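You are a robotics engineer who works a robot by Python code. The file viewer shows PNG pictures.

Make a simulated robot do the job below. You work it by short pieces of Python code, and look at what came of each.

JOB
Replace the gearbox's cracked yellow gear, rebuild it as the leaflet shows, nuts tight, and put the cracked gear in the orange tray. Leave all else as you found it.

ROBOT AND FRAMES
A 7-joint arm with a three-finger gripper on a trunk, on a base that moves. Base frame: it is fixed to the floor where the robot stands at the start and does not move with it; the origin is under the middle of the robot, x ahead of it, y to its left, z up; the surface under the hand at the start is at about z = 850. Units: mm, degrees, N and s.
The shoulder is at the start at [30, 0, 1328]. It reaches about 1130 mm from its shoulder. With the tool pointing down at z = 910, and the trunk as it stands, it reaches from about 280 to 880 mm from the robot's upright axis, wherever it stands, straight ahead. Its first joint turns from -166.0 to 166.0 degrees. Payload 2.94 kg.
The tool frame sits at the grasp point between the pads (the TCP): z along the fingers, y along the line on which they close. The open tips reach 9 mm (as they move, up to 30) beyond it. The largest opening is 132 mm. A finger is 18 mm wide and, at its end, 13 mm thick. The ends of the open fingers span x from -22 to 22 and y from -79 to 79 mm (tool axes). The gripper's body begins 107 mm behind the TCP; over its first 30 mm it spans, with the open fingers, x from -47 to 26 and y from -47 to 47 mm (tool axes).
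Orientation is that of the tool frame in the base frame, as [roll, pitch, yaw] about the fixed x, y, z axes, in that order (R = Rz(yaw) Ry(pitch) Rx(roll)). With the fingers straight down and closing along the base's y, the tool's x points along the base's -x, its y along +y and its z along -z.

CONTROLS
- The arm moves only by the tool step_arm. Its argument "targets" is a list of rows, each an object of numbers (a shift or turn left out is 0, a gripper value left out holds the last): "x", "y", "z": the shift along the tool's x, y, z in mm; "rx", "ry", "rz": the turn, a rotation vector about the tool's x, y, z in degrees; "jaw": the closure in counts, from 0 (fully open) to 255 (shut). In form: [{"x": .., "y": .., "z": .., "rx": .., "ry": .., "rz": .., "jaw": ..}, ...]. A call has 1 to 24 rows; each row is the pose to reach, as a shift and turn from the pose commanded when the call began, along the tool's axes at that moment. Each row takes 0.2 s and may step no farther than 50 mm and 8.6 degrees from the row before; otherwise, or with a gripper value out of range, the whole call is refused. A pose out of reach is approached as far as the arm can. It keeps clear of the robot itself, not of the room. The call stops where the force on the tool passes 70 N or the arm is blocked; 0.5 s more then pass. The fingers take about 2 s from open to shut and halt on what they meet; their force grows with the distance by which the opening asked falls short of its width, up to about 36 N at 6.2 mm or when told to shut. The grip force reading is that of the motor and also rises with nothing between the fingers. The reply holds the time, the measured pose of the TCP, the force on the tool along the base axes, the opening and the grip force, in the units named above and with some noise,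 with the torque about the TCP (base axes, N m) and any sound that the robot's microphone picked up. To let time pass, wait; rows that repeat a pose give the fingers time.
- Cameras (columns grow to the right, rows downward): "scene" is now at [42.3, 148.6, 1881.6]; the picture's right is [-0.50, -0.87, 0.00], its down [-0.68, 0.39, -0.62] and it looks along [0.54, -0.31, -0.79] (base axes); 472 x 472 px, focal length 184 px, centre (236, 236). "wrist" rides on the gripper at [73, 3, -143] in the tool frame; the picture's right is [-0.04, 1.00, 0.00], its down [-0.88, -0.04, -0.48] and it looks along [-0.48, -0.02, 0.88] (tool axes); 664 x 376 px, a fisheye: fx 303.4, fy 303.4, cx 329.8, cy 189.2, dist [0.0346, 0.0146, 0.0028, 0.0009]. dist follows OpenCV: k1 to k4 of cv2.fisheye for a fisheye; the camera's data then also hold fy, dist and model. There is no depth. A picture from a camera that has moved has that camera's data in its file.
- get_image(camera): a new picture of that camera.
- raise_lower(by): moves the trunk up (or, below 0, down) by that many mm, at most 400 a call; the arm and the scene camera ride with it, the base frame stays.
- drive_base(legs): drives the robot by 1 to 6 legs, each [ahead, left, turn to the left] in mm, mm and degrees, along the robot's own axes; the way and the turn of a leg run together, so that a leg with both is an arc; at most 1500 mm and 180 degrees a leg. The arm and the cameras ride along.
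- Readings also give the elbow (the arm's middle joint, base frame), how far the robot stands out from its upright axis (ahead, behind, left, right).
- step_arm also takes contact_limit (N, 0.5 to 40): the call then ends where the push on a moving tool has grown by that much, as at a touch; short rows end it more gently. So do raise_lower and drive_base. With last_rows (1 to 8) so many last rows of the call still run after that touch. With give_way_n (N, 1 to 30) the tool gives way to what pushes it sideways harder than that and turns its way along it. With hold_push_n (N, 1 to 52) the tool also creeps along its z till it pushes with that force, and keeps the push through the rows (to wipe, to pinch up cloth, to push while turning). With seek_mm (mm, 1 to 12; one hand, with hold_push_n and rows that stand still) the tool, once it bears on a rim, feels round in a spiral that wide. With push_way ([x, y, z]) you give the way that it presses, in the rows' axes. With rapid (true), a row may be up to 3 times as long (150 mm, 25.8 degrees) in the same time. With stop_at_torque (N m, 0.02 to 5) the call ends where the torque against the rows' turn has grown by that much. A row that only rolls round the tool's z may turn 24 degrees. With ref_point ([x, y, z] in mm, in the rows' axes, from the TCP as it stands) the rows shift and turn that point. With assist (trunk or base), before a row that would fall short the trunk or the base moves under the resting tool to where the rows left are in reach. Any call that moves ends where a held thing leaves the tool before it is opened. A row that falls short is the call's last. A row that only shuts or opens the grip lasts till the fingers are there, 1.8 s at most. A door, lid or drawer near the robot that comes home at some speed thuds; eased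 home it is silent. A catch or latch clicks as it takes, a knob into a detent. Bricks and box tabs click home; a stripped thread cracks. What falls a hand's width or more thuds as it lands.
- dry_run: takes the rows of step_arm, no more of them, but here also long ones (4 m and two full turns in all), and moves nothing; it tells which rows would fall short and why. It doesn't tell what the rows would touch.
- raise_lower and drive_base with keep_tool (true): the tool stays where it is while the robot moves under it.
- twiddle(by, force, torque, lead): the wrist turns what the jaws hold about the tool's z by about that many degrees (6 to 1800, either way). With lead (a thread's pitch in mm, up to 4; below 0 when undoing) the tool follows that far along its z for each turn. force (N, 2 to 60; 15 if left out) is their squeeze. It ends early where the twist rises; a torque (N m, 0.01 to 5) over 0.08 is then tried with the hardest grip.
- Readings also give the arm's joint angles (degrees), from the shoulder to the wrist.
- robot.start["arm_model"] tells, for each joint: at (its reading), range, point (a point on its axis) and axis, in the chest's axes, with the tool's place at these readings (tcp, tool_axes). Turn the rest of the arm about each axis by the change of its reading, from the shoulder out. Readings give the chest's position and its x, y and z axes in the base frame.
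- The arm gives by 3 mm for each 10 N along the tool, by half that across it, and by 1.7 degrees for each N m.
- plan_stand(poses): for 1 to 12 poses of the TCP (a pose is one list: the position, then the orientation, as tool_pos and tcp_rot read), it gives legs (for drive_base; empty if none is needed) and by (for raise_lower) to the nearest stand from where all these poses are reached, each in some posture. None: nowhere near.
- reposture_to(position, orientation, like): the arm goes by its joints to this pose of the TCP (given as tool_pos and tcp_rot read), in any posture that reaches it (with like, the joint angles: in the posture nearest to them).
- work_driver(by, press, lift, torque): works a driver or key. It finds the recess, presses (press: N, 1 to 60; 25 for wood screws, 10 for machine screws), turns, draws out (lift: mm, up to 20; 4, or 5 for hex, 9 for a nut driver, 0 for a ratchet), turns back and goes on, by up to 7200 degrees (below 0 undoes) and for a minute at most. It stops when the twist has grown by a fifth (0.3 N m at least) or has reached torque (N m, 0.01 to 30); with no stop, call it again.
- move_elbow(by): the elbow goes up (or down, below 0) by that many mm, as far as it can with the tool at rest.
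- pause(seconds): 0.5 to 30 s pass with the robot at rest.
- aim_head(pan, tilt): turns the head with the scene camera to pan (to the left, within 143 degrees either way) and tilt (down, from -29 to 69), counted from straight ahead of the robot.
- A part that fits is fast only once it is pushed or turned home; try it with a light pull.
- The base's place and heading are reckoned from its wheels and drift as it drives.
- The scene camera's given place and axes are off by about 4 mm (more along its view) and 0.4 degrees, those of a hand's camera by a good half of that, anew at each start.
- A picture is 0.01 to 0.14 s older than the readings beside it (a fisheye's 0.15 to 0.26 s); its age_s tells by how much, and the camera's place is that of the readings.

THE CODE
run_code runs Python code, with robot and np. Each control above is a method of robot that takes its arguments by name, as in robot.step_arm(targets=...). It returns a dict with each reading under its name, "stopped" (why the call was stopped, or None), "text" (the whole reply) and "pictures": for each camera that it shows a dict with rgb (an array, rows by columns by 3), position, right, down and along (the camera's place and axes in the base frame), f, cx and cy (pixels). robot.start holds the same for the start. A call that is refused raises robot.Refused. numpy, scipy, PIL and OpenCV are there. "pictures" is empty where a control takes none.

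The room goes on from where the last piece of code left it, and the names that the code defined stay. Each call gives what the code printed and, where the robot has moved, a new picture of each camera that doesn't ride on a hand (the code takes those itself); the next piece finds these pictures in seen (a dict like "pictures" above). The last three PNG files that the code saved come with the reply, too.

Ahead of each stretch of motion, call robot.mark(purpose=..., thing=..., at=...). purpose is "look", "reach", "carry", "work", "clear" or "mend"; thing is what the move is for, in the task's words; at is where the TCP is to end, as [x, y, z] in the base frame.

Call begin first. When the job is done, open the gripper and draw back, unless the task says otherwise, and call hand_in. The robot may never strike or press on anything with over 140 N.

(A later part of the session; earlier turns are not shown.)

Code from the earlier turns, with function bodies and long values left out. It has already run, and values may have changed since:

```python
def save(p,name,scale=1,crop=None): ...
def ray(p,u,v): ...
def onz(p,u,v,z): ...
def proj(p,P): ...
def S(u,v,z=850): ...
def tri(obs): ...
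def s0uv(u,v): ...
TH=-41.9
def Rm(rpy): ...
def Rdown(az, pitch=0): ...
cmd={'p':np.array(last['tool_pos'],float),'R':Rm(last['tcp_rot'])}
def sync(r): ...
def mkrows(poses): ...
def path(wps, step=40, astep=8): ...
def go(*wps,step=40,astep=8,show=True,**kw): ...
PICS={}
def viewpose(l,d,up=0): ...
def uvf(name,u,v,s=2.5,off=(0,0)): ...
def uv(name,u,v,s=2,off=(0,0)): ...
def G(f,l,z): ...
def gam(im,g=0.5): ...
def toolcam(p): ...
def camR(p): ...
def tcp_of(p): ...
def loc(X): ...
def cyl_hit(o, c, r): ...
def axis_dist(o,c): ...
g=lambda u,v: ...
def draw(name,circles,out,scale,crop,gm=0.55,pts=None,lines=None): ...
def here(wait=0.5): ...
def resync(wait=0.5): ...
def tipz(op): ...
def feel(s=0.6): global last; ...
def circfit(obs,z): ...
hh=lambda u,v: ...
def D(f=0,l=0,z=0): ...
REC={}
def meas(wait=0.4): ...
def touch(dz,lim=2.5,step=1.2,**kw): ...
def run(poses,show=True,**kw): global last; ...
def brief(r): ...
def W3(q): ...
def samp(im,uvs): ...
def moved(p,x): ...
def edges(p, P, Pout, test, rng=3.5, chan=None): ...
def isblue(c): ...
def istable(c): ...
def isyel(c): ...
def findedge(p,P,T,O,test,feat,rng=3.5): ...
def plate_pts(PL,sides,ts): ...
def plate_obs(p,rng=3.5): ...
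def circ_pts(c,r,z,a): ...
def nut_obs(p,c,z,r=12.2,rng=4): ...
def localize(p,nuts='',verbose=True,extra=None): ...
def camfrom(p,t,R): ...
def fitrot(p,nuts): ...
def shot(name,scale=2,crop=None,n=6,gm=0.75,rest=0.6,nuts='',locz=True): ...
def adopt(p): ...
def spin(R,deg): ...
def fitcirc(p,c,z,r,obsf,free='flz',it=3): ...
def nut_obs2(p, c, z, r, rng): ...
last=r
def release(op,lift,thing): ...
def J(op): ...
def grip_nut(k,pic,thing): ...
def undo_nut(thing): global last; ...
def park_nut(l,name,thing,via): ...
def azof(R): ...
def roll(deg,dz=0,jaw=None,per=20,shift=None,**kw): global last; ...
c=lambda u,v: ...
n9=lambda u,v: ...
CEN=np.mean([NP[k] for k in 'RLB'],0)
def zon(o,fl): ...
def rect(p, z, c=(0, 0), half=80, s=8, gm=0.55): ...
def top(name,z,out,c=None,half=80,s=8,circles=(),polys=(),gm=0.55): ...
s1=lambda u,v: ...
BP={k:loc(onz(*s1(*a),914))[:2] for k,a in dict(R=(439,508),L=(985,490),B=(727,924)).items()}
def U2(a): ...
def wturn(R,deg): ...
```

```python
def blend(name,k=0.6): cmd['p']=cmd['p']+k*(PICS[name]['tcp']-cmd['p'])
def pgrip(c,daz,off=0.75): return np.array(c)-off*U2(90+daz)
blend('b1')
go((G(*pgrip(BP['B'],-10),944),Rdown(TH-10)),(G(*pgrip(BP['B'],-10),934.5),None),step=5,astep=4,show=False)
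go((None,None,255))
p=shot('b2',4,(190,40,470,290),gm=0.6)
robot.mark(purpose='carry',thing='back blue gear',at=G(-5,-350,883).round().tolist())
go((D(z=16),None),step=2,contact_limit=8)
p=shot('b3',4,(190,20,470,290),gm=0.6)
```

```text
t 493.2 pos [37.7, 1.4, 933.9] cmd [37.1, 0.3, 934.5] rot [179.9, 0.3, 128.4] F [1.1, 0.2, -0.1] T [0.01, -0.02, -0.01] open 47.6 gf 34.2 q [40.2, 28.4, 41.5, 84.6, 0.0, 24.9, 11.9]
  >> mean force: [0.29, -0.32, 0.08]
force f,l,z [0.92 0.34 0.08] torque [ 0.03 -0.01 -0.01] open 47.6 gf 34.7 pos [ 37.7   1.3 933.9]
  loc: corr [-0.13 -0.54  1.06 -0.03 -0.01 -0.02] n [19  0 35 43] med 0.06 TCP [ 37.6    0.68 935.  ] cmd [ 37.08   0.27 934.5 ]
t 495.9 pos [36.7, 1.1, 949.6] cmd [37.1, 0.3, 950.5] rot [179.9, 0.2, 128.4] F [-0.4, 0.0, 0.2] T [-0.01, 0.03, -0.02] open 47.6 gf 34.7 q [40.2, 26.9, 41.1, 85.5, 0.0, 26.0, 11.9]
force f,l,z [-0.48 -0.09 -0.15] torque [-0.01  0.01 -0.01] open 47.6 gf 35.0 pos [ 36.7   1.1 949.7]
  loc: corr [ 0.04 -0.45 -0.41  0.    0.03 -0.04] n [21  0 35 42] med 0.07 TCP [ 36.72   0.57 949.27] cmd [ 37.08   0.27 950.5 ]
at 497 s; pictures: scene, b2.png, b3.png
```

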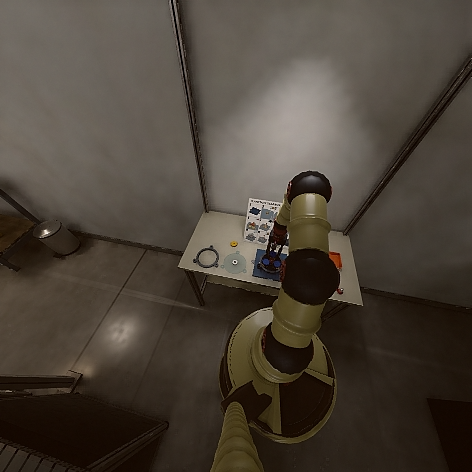

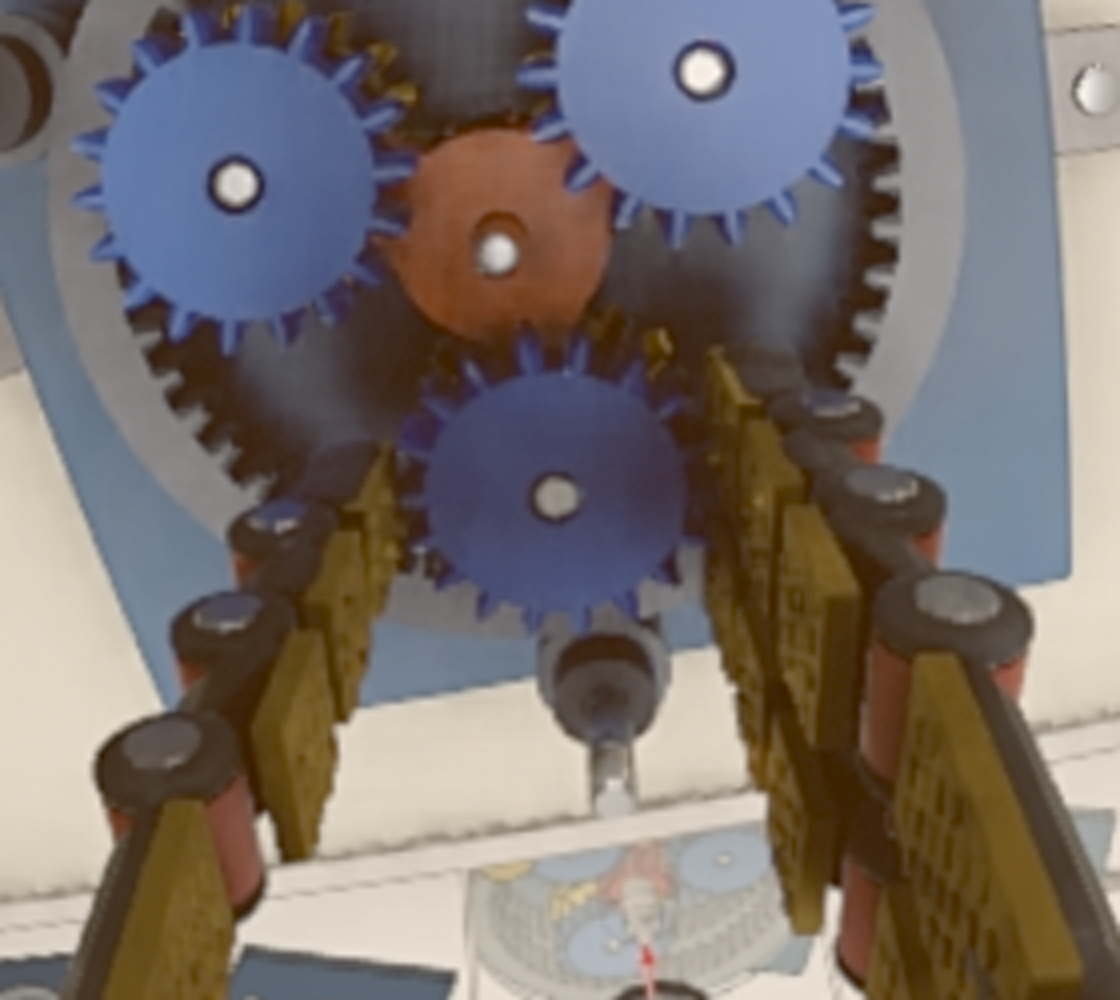

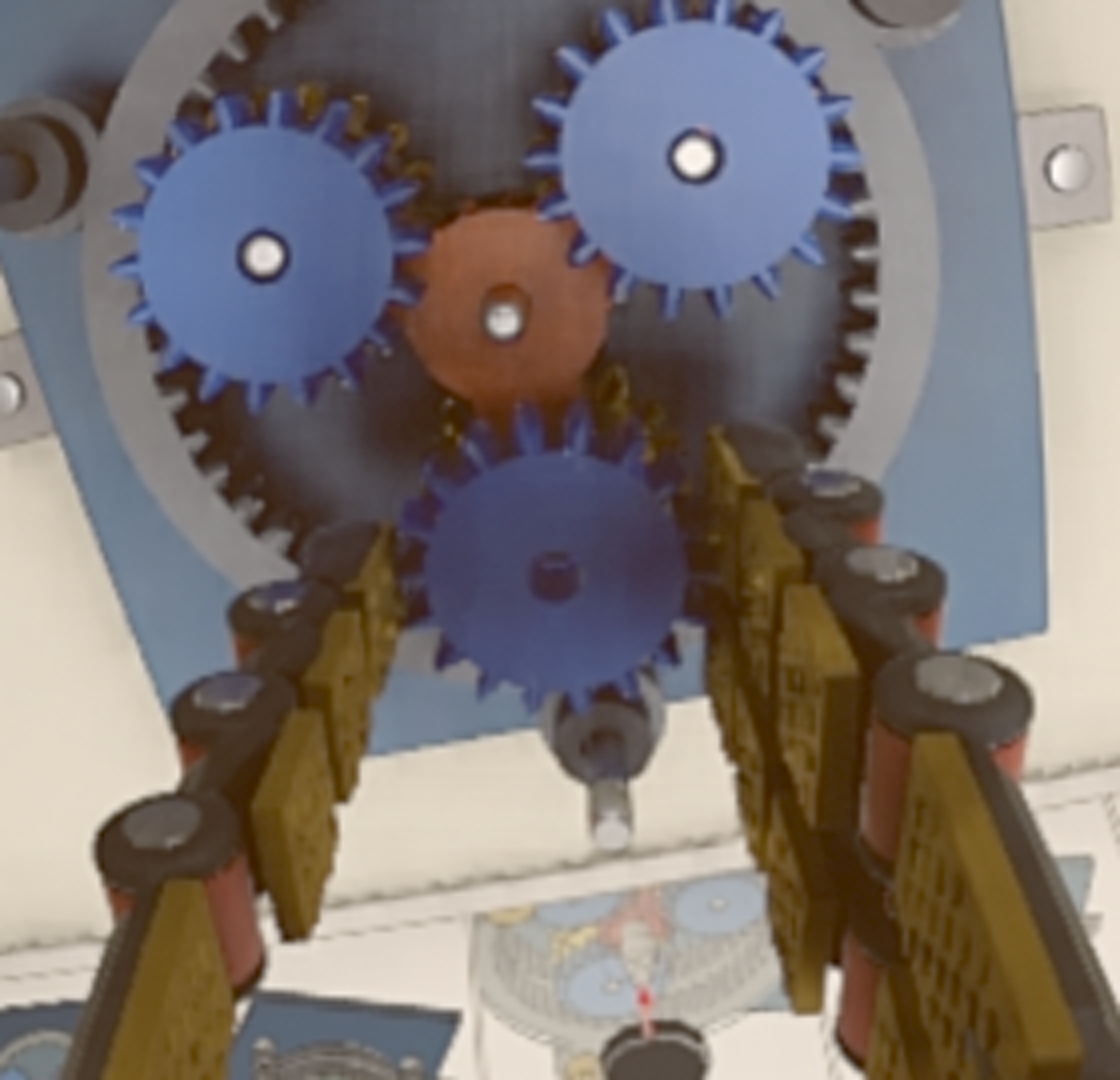

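```python
def park(c,name,via,zt,lim=2.5):
    go(*via,(G(c[0],c[1],zt+32),None),(G(c[0],c[1],zt+7),None,None,13),step=40,show=False)
    touch(14,lim=lim); REC[name]=(cmd['p'].copy(),cmd['R'].copy())
park((-5,-350),'blueB_table',[(D(z=26),None,None,26),(G(25,-110,985),None),(G(0,-310,950),None)],883.5)
p=shot('b4',2,locz=False)
release(58,25,'back blue gear')
g_=pgrip(BP['L'],-50)
robot.mark(purpose='reach',thing='left blue gear',at=G(*g_,934).round().tolist())
go((G(-5,-280,950),None),(G(-12,-90,980),Rdown(TH-36)),(G(g_[0],g_[1]-12,976),Rdown(TH-50)),(G(*g_,970),None,None,7),(G(*g_,956),None,None,6))
p=shot('b5',2,n=12)
top('b5',914.5,'d.png',half=100,s=6,circles=[(v,24.3) for v in BP.values()]);
```

```text
t 502.0 pos [-3.7, -349.3, 882.5] cmd [-5.0, -350.0, 882.5] rot [179.9, 0.2, 128.4] F [-0.4, 0.2, 0.2] T [-0.02, 0.01, -0.05] open 47.6 gf 34.3 q [75.3, 40.3, 38.5, 73.4, 0.3, 27.3, -23.4]
  >> stopped in row 9: the force on the tool changed by as much as was asked; the commanded pose now lies on the row's line, as far along as the tool got
force f,l,z [ 0.27  0.15 -0.63] torque [-0.01 -0.05  0.  ] open 47.6 gf 35.0 pos [  -3.7 -349.3  882.5]
t 507.5 pos [-17.8, 33.9, 956.4] cmd [-18.7, 33.0, 956.0] rot [179.9, 0.0, 88.2] F [0.1, 0.6, 0.0] T [0.02, -0.02, 0.0] open 58.6 gf 0.0 q [36.4, 20.6, 44.1, 93.2, 0.2, 21.8, 55.6]
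force f,l,z [-0.15  0.11  0.29] torque [-0.02  0.01  0.05] open 58.6 gf 0.1 pos [-17.7  34.1 956.8]
  loc: corr [-0.27 -0.67 -0.26  0.   -0.03  0.  ] n [35 34 52 41] med 0.07 TCP [-17.92  33.48 956.54] cmd [-18.71  33.03 956.  ]
at 508 s; pictures: scene, b4.png, b5.png, d.png
```

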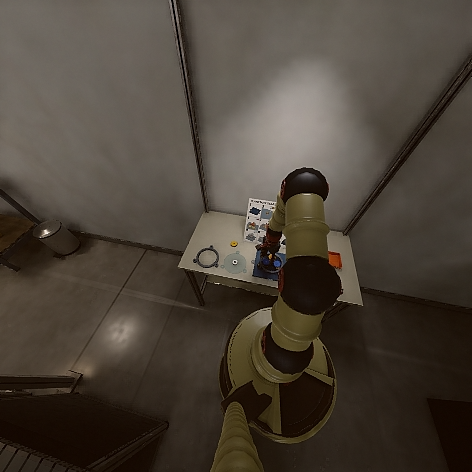

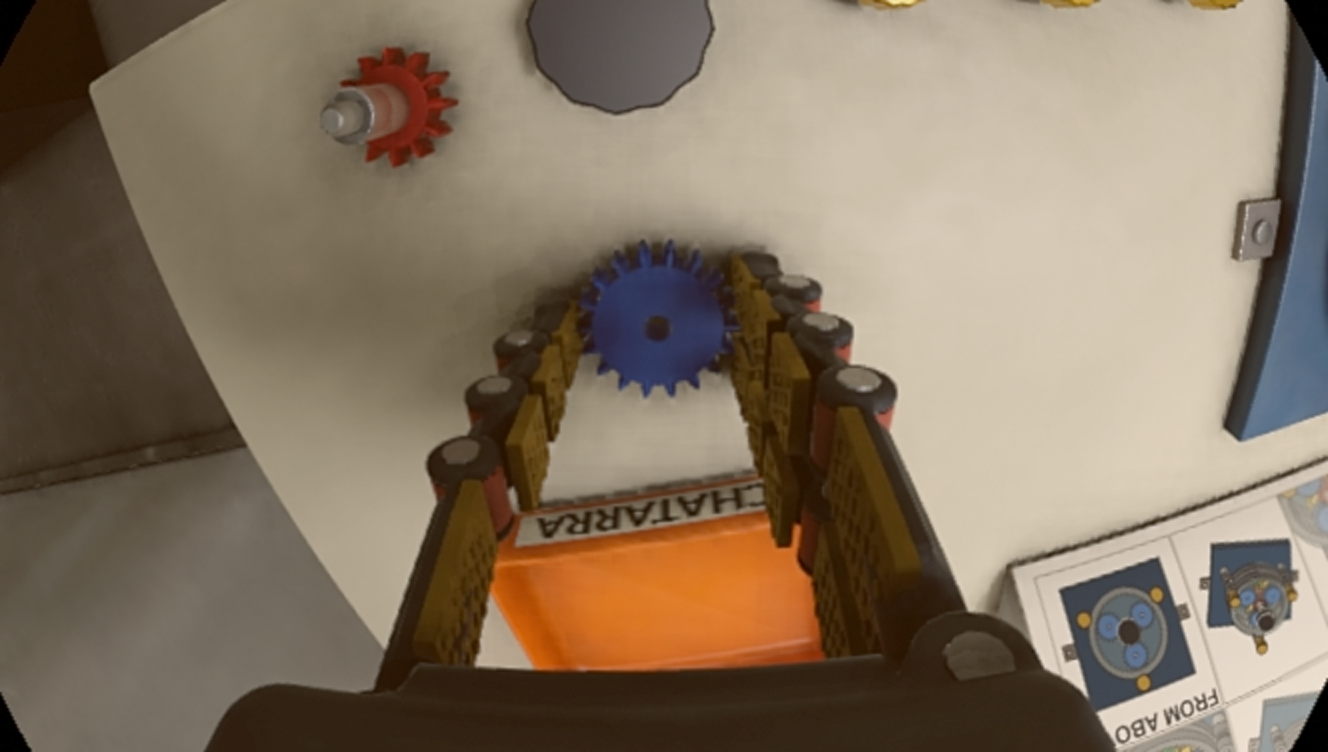

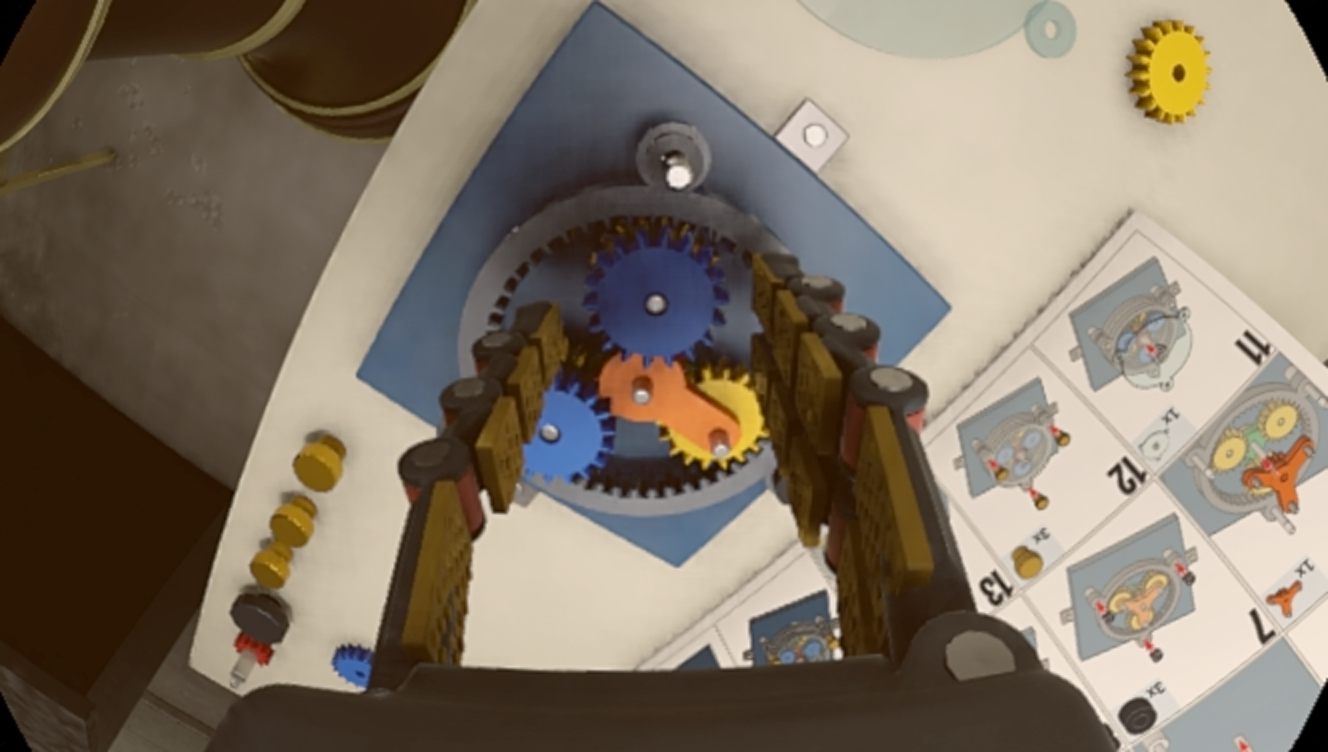

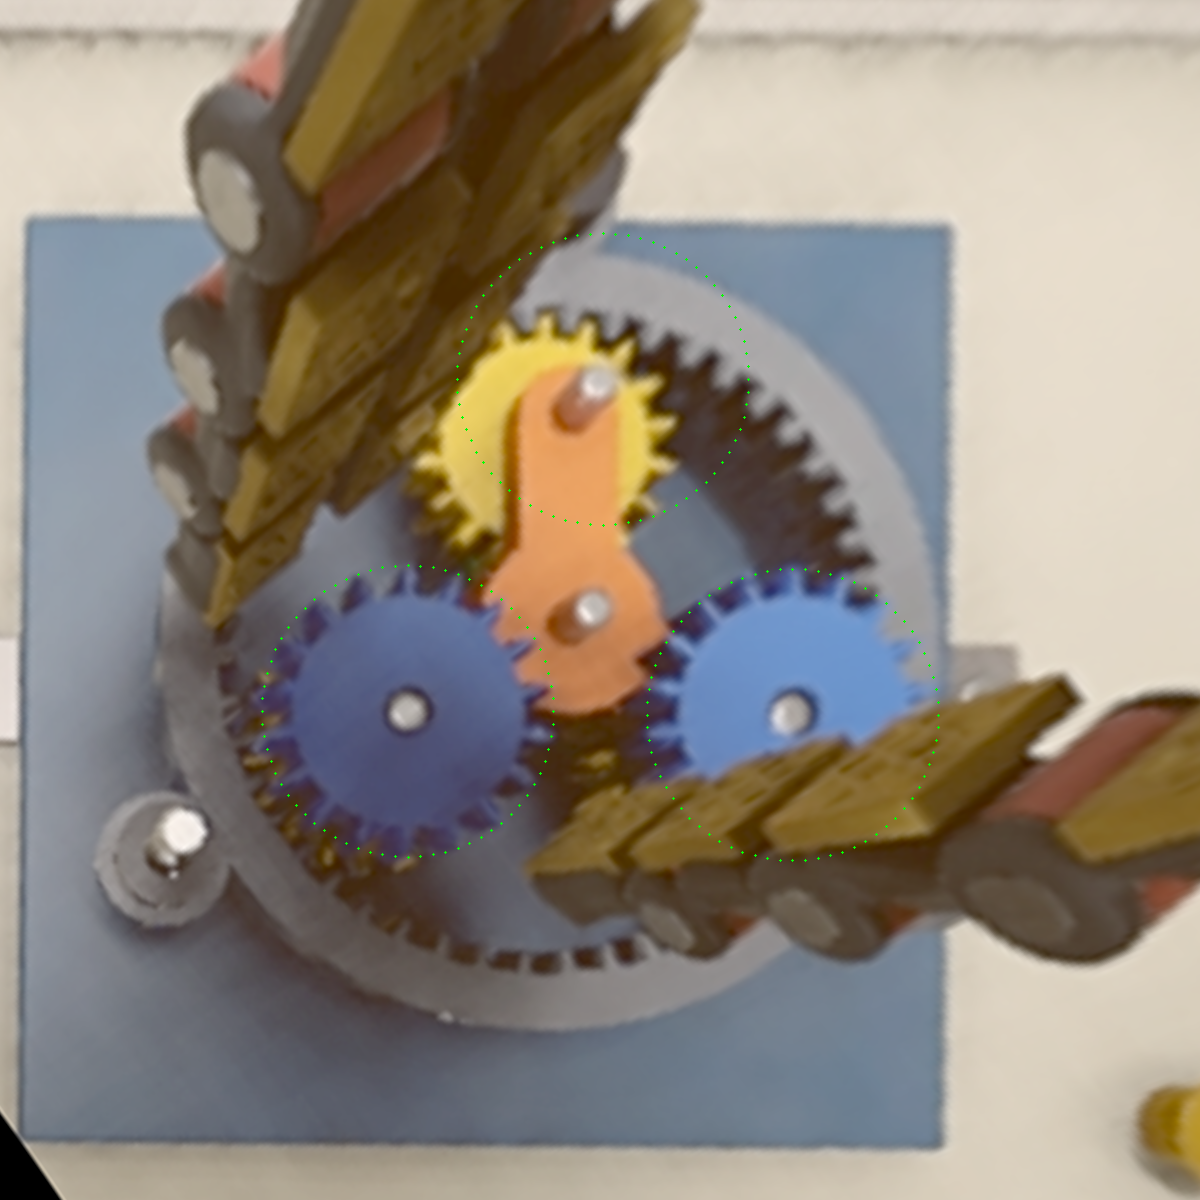

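```python
blend('b5')
go((G(*g_,934.5),None),step=5,show=False)
go((None,None,255))
robot.mark(purpose='carry',thing='left blue gear',at=G(-5,-265,883).round().tolist())
r=go((D(z=16),None),step=2,contact_limit=8)
p=shot('b6',4,(190,20,470,290),gm=0.6)
assert not r['stopped'] and 45<last['opening']<50
park((-5,-265),'blueL_table',[(D(z=26),None,None,26),(G(-12,-100,985),None),(G(-5,-230,950),None)],883)
p=shot('b7',2,locz=False)
release(58,25,'left blue gear')
g_=pgrip(BP['R'],30)
robot.mark(purpose='reach',thing='right blue gear',at=G(*g_,934).round().tolist())
go((G(-5,-210,950),Rdown(TH-28)),(G(-15,-100,980),Rdown(TH+10)),(G(g_[0],g_[1]-12,976),Rdown(TH+30)),(G(*g_,970),None,None,7),(G(*g_,956),None,None,6))
p=shot('b8',0,n=12)
top('b8',902.5,'d.png',half=100,s=6);
```

```text
t 510.9 pos [-18.0, 33.7, 933.6] cmd [-18.7, 33.0, 934.5] rot [180.0, 0.2, 88.1] F [0.5, -1.2, 1.4] T [-0.06, -0.04, 0.02] open 47.7 gf 34.6 q [36.2, 23.0, 44.9, 91.7, -0.2, 19.9, 56.2]
  >> mean force: [-0.11, -0.05, 1.0]
t 512.8 pos [-20.1, 33.7, 949.2] cmd [-18.7, 33.0, 950.5] rot [180.0, 0.0, 88.2] F [-0.2, 0.2, 0.0] T [-0.04, -0.01, -0.01] open 47.7 gf 34.4 q [36.4, 21.3, 44.4, 92.8, 0.2, 21.1, 55.5]
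force f,l,z [ 0.03  0.04 -0.34] torque [ 0.02 -0.02 -0.01] open 47.7 gf 34.4 pos [-20.1  33.7 948.9]
  loc: corr [ 1.23 -1.19 -0.14 -0.02 -0.05 -0.01] n [33 37 51 39] med 0.06 TCP [-18.72  32.58 948.78] cmd [-18.71  33.03 950.5 ]
t 518.7 pos [-3.2, -265.9, 881.8] cmd [-5.0, -265.0, 881.8] rot [180.0, 0.0, 88.2] F [1.1, -0.3, -0.9] T [0.01, -0.0, 0.01] open 47.7 gf 33.8 q [68.1, 35.9, 41.7, 79.0, 0.2, 23.1, 23.9]
  >> stopped in row 9: the force on the tool changed by as much as was asked; the commanded pose now lies on the row's line, as far along as the tool got
force f,l,z [ 0.06 -0.05 -0.09] torque [ 0.01 -0.    0.04] open 47.7 gf 33.9 pos [  -3.2 -265.9  881.9]
t 524.4 pos [-18.2, -30.7, 956.4] cmd [-18.4, -31.2, 956.0] rot [-179.8, 0.2, 168.0] F [0.1, 0.6, -0.2] T [-0.03, -0.03, 0.01] open 58.3 gf 0.0 q [43.8, 20.2, 44.4, 93.6, 0.1, 21.3, -31.6]
force f,l,z [-0.18  0.11  0.01] torque [-0.04 -0.03  0.  ] open 58.3 gf 0.0 pos [-17.6 -30.8 956.4]
  loc: corr [-0.4  -1.15 -0.15 -0.03 -0.01  0.17] n [39 35 23 50] med 0.07 TCP [-18.02 -31.83 956.28] cmd [-18.38 -31.25 956.  ]
at 525 s; pictures: scene, b6.png, b7.png, d.png
```

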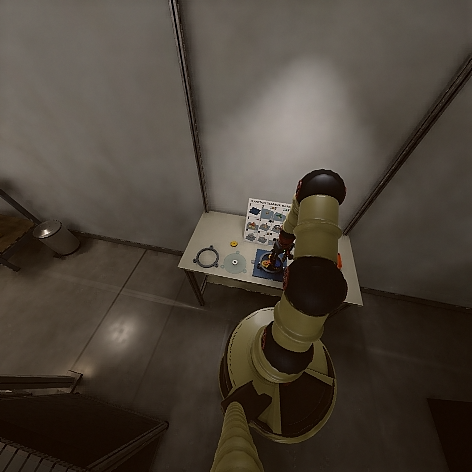

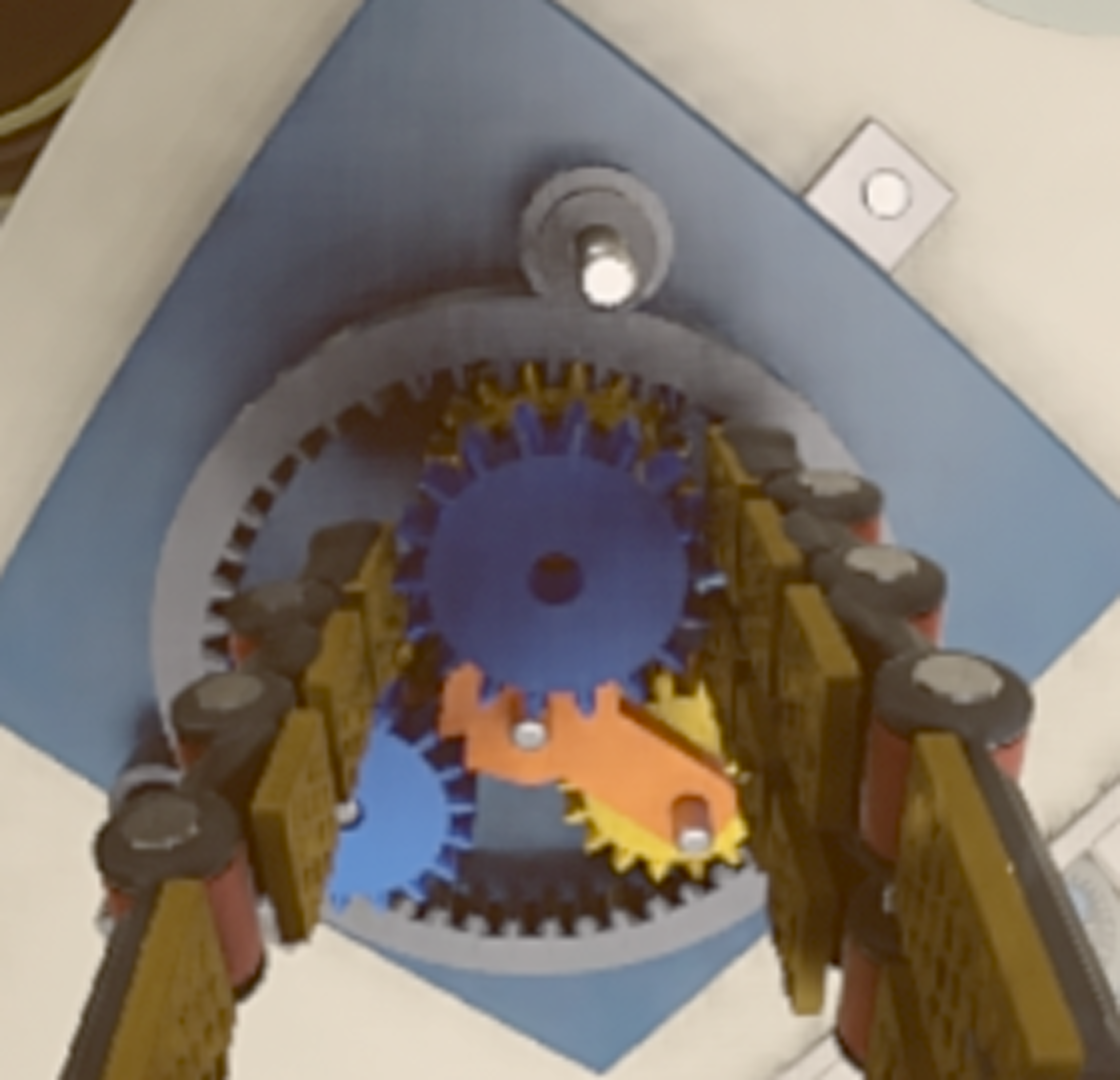

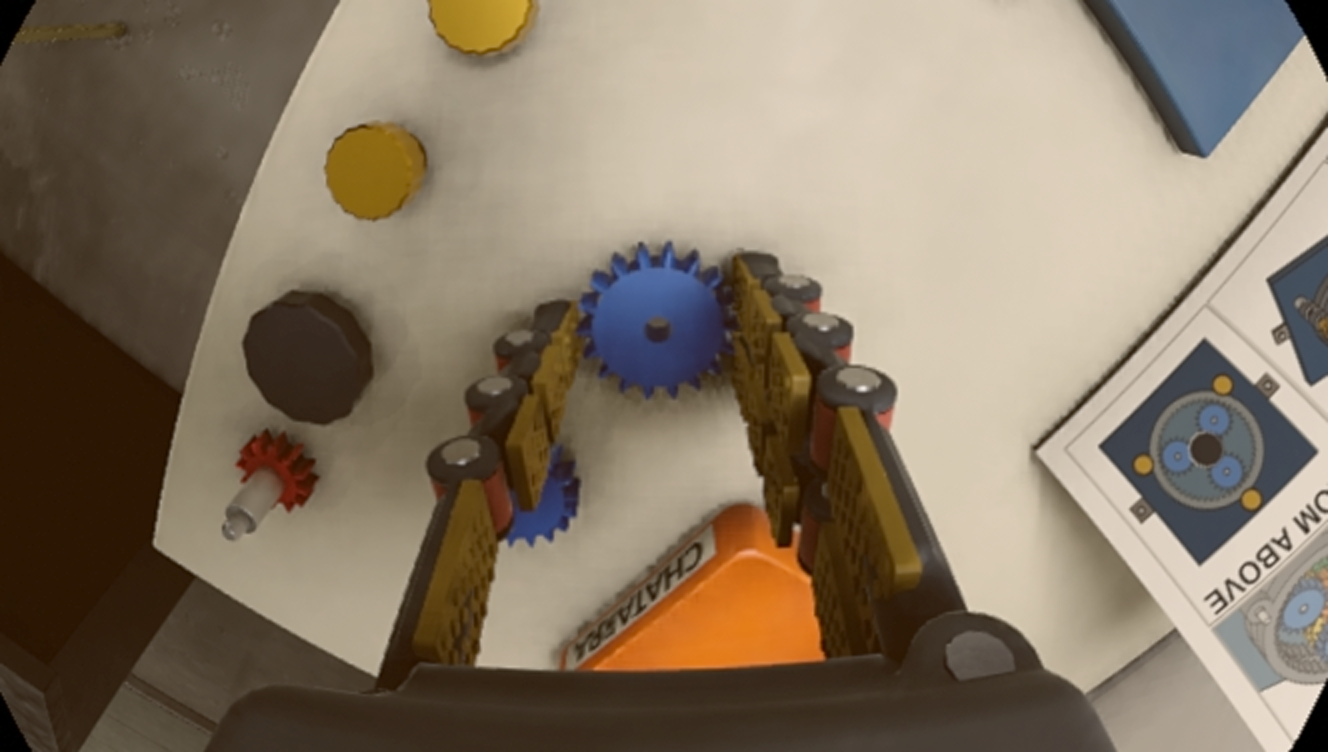

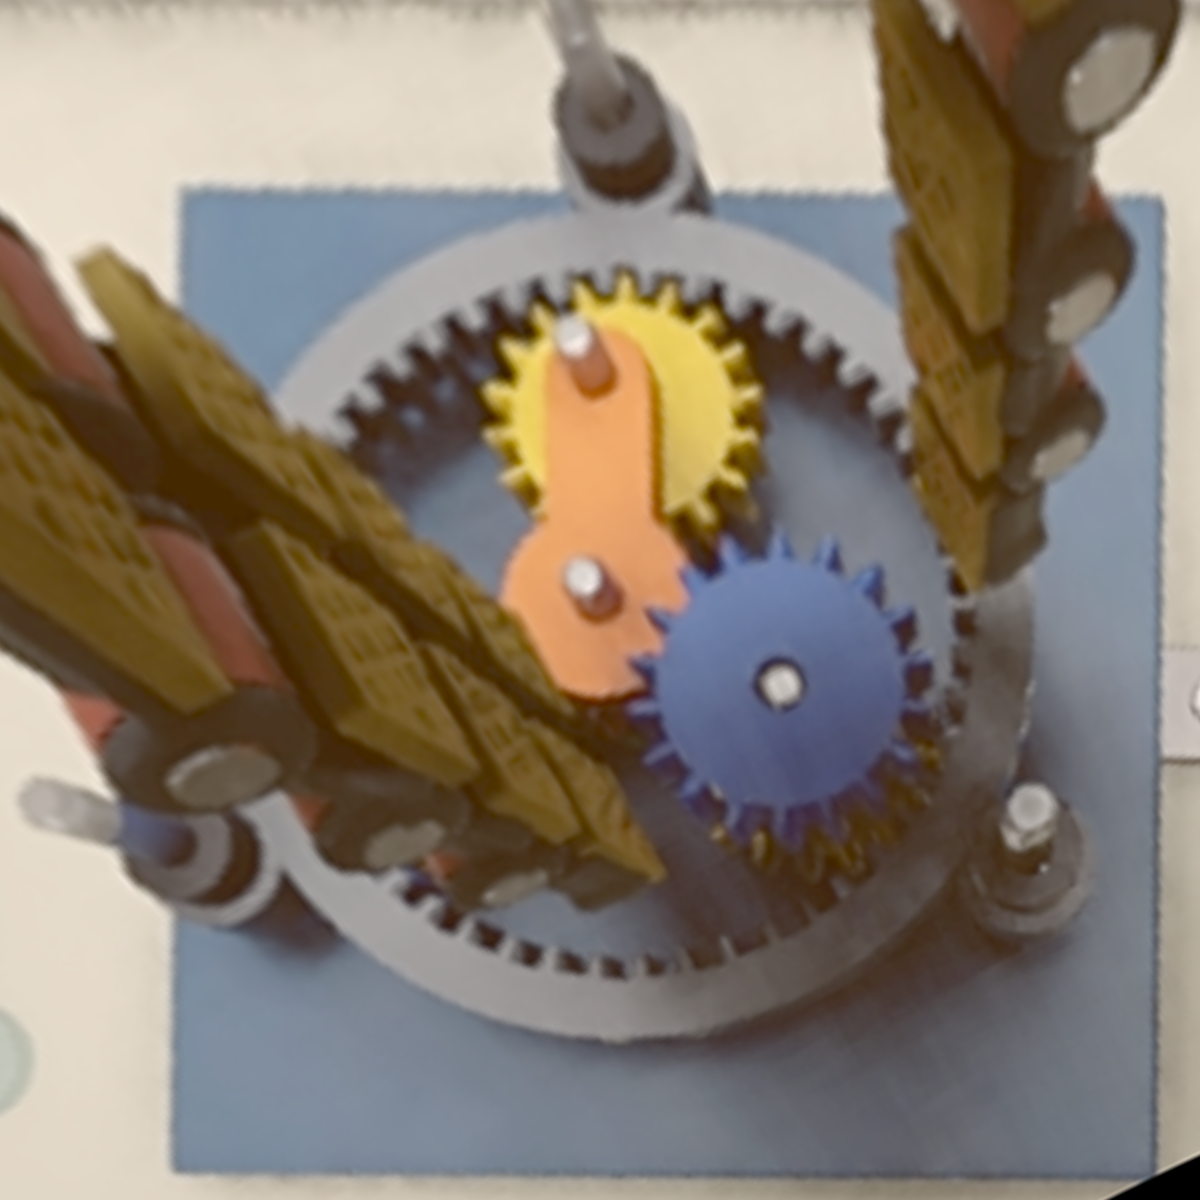

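```python
blend('b8')
go((G(*g_,935),None),step=5,show=False)
go((None,None,255))
robot.mark(purpose='carry',thing='right blue gear',at=G(-5,-180,883).round().tolist())
r=go((D(z=16),None),step=2,contact_limit=8)
p=shot('b9',0)
assert not r['stopped'] and 45<last['opening']<50
park((-5,-180),'blueR_table',[(D(z=26),None,None,26),(G(-8,-135,975),None),(G(-5,-175,945),None)],883)
p=shot('b10',2,locz=False)
release(58,25,'right blue gear')
g_=CEN+13.6*U2(119.6)
robot.mark(purpose='reach',thing='orange carrier',at=G(*g_,924).round().tolist())
go((G(-5,-160,955),None,J(70)),(G(-6,-70,980),None),(G(g_[0],g_[1]-12,976),Rdown(TH+29.6)),(G(*g_,970),None,None,7),(G(*g_,952),None,None,6))
p=shot('k1',2,n=12)
top('k1',902.5,'d.png',half=80,s=8,circles=[(CEN,17)]+[(v,8.5) for v in BP.values()]);
```

```text
t 527.6 pos [-18.0, -31.6, 935.4] cmd [-18.4, -31.2, 935.0] rot [-180.0, 0.0, 168.0] F [0.0, 0.8, -0.4] T [-0.01, 0.01, -0.05] open 47.7 gf 34.5 q [43.9, 22.7, 45.0, 92.1, 0.1, 20.0, -31.7]
  >> mean force: [0.14, 0.05, -0.02]
t 529.6 pos [-16.7, -31.4, 953.0] cmd [-18.4, -31.2, 951.0] rot [-179.9, 0.1, 168.0] F [0.8, -0.3, -0.8] T [0.01, -0.0, 0.03] open 47.7 gf 33.8 q [43.8, 20.8, 44.4, 93.2, 0.1, 21.2, -31.6]
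force f,l,z [ 0.35 -0.3  -0.34] torque [ 0.02 -0.01  0.01] open 47.7 gf 34.3 pos [-16.8 -31.5 952.6]
  loc: corr [-1.67 -0.38 -1.09  0.02  0.01  0.17] n [39 34 20 48] med 0.07 TCP [-18.61 -31.63 951.49] cmd [-18.38 -31.25 951.  ]
t 534.6 pos [-3.4, -180.0, 882.1] cmd [-5.0, -180.0, 882.1] rot [-180.0, 0.0, 168.0] F [0.9, -0.7, -0.8] T [-0.02, 0.01, 0.04] open 47.7 gf 34.3 q [59.9, 32.4, 44.0, 83.4, 0.0, 19.9, -47.7]
  >> stopped in row 8: the force on the tool changed by as much as was asked; the commanded pose now lies on the row's line, as far along as the tool got
force f,l,z [-0.15  0.19 -0.54] torque [-0.02 -0.01 -0.02] open 47.7 gf 34.5 pos [  -3.5 -179.8  882.2]
t 539.5 pos [-7.2, 12.5, 953.8] cmd [-6.3, 13.4, 952.0] rot [179.9, 0.1, 167.6] F [-0.1, -0.1, -0.5] T [-0.01, 0.01, 0.03] open 70.0 gf 0.0 q [38.9, 21.9, 43.6, 91.7, 0.5, 22.5, -26.7]
force f,l,z [ 0.25  0.11 -0.1 ] torque [ 0.01  0.01 -0.03] open 70.0 gf 0.1 pos [ -7.3  12.4 953.7]
  loc: corr [ 0.02 -1.05  0.09 -0.03 -0.01  0.17] n [38 20 37 43] med 0.07 TCP [ -7.28  11.55 953.81] cmd [ -6.29  13.36 952.  ]
at 540 s; pictures: scene, b10.png, k1.png, d.png
```

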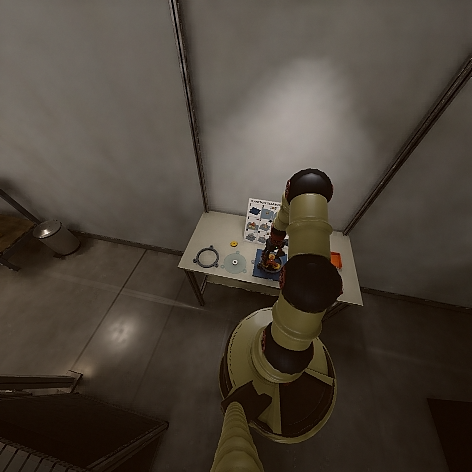

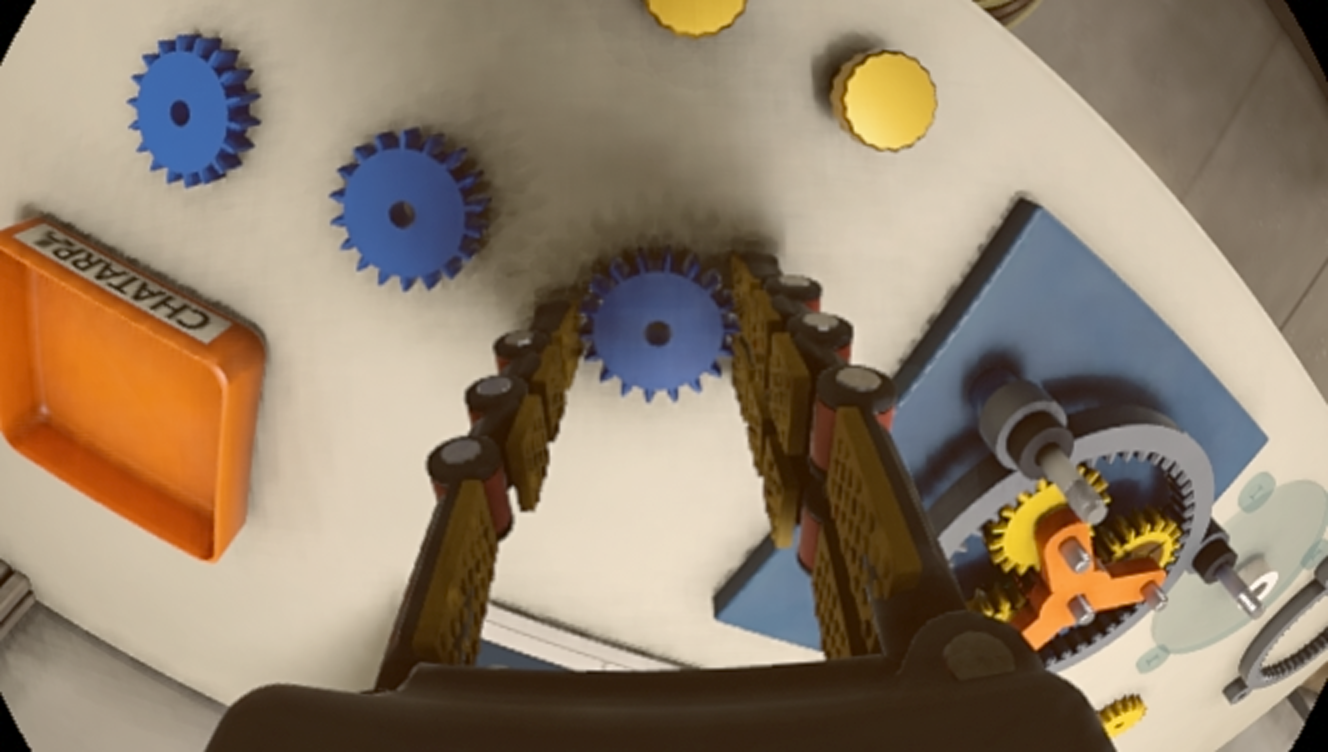

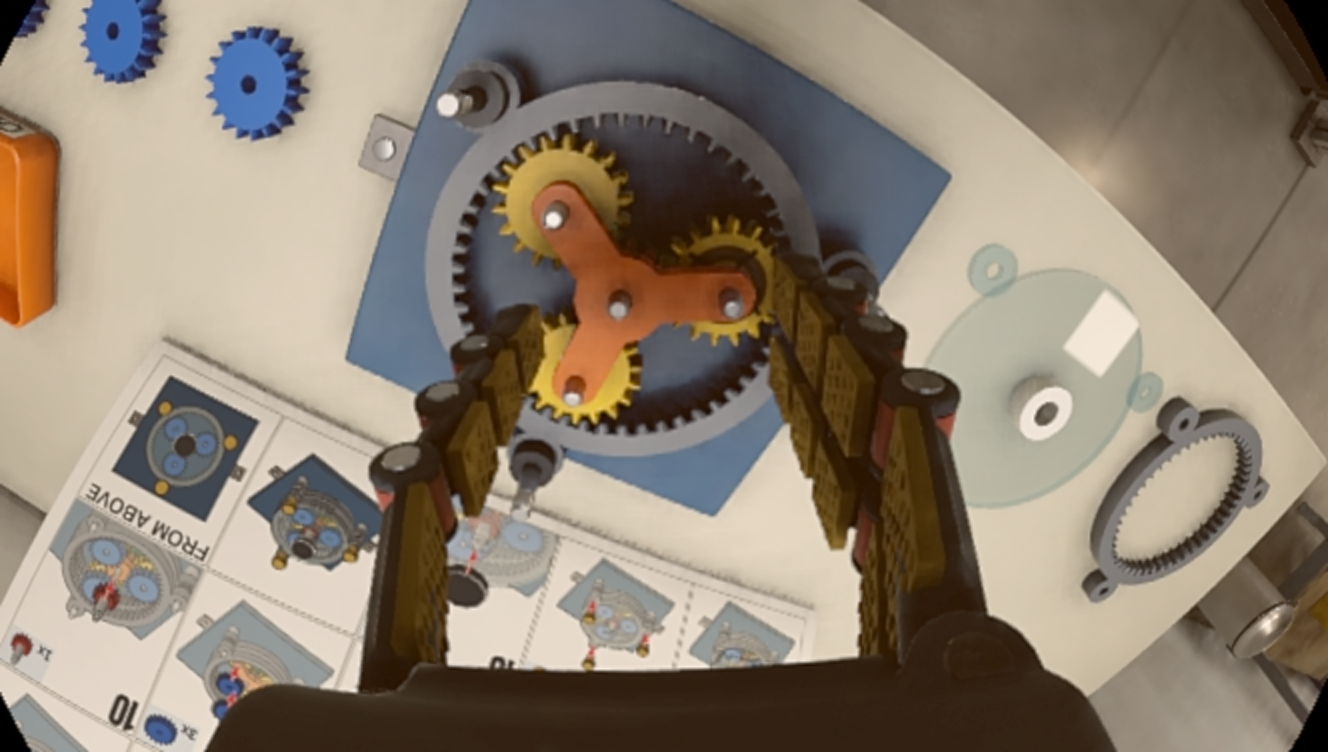

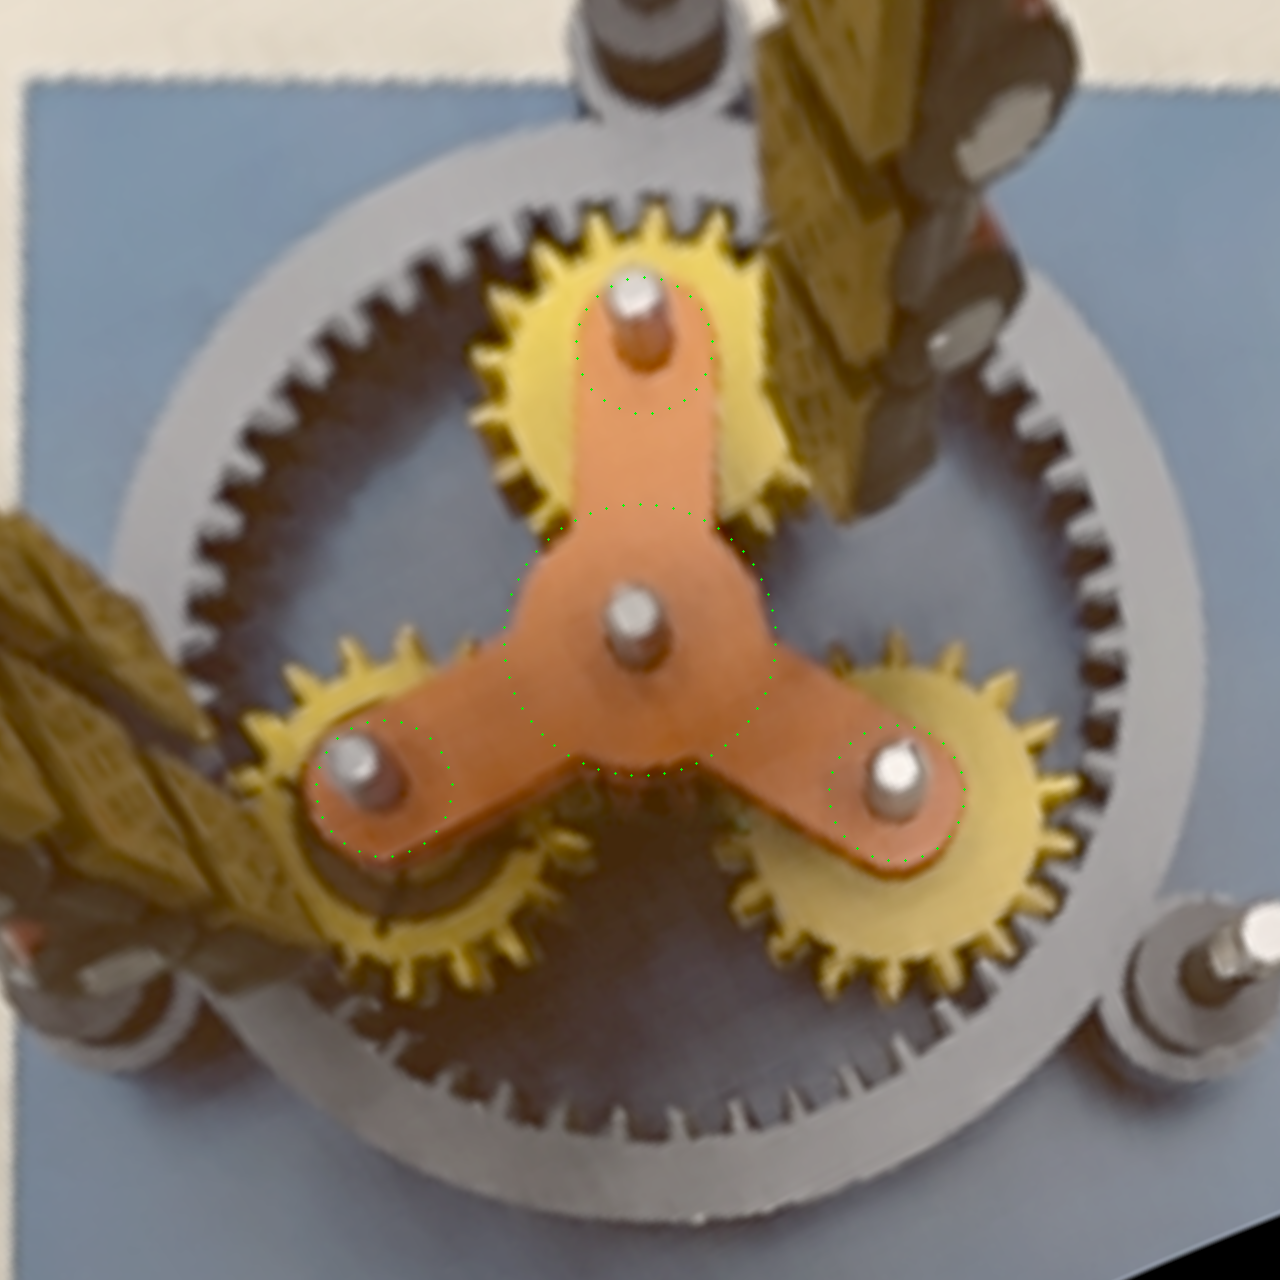

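```python
blend('k1',0.7)
g_=CEN+14.3*U2(119.6)
go((G(*g_,936),None,None,6),(G(*g_,924),None,None,3),contact_limit=4)
p=shot('k2',4,(190,40,470,290),gm=0.6)
```

```text
t 542.0 pos [-5.6, 15.8, 923.3] cmd [-6.6, 14.0, 924.0] rot [179.9, 0.1, 167.6] F [-0.5, -0.5, -0.1] T [0.03, 0.03, 0.03] open 70.0 gf 0.0 q [38.5, 25.4, 44.5, 89.5, 0.5, 20.3, -26.4]
force f,l,z [ 0.48 -0.39  0.3 ] torque [0.   0.01 0.  ] open 70.0 gf 0.0 pos [ -5.7  15.7 923.5]
  loc: corr [-0.23 -1.23  0.78 -0.04 -0.    0.19] n [42 21 37 37] med 0.06 TCP [ -5.94  14.67 924.29] cmd [ -6.64  13.97 924.  ]
at 543 s; pictures: scene, k2.png
```

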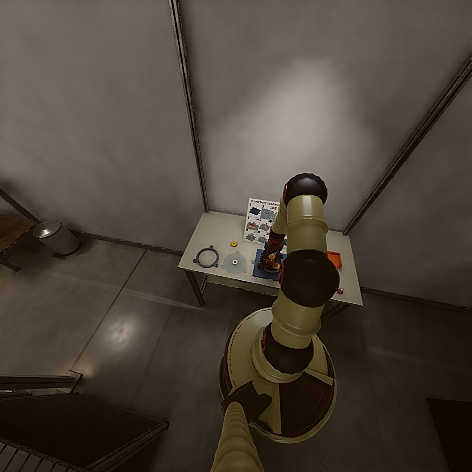

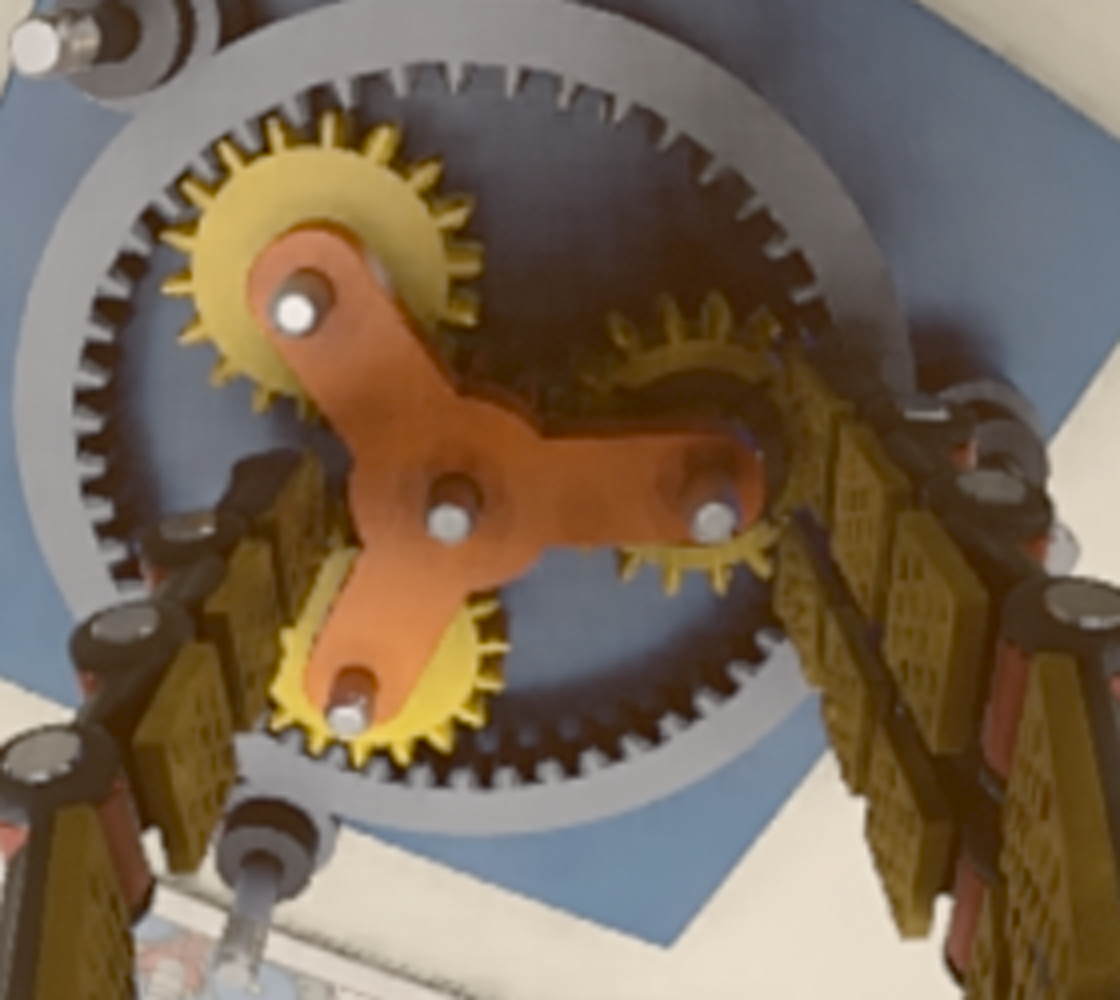

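```python
go((D(-0.6,-0.5,-0.9),None,J(68)),(None,None,255))
p=shot('k3',4,(190,40,470,290),gm=0.6,n=12)
robot.mark(purpose='carry',thing='orange carrier',at=G(85,-200,895).round().tolist())
r=go((D(z=14),None),step=1.75,contact_limit=6)
p=shot('k4',4,(190,20,470,290),gm=0.6)
```

```text
t 544.1 pos [-6.3, 15.2, 922.4] cmd [-7.2, 13.5, 923.1] rot [179.9, 0.1, 167.5] F [-1.3, -2.0, 3.3] T [-0.06, -0.04, -0.02] open 62.0 gf 34.7 q [38.5, 25.4, 44.6, 89.5, 0.6, 20.3, -26.3]
force f,l,z [-1.42 -2.13  2.69] torque [-0.1  -0.01 -0.03] open 62.0 gf 35.2 pos [ -6.3  15.3 922.4]
  loc: corr [-0.39 -1.09  1.38 -0.    0.02  0.17] n [42 20 34 37] med 0.07 TCP [ -6.85  14.36 923.76] cmd [ -7.24  13.47 923.1 ]
t 546.8 pos [-7.2, 15.3, 936.6] cmd [-7.2, 13.5, 937.1] rot [179.8, 0.0, 167.5] F [-1.3, -2.6, 0.0] T [-0.03, 0.02, -0.02] open 62.0 gf 34.7 q [38.6, 23.9, 44.1, 90.4, 0.6, 21.4, -26.4]
force f,l,z [-1.46 -2.25  0.36] torque [-0.05  0.06 -0.02] open 62.0 gf 34.8 pos [ -7.2  15.4 936.4]
  loc: corr [ 0.43 -1.    0.15  0.    0.02  0.16] n [44 22 35 39] med 0.08 TCP [ -6.94  14.58 936.53] cmd [ -7.24  13.47 937.1 ]
at 547 s; pictures: scene, k3.png, k4.png
```

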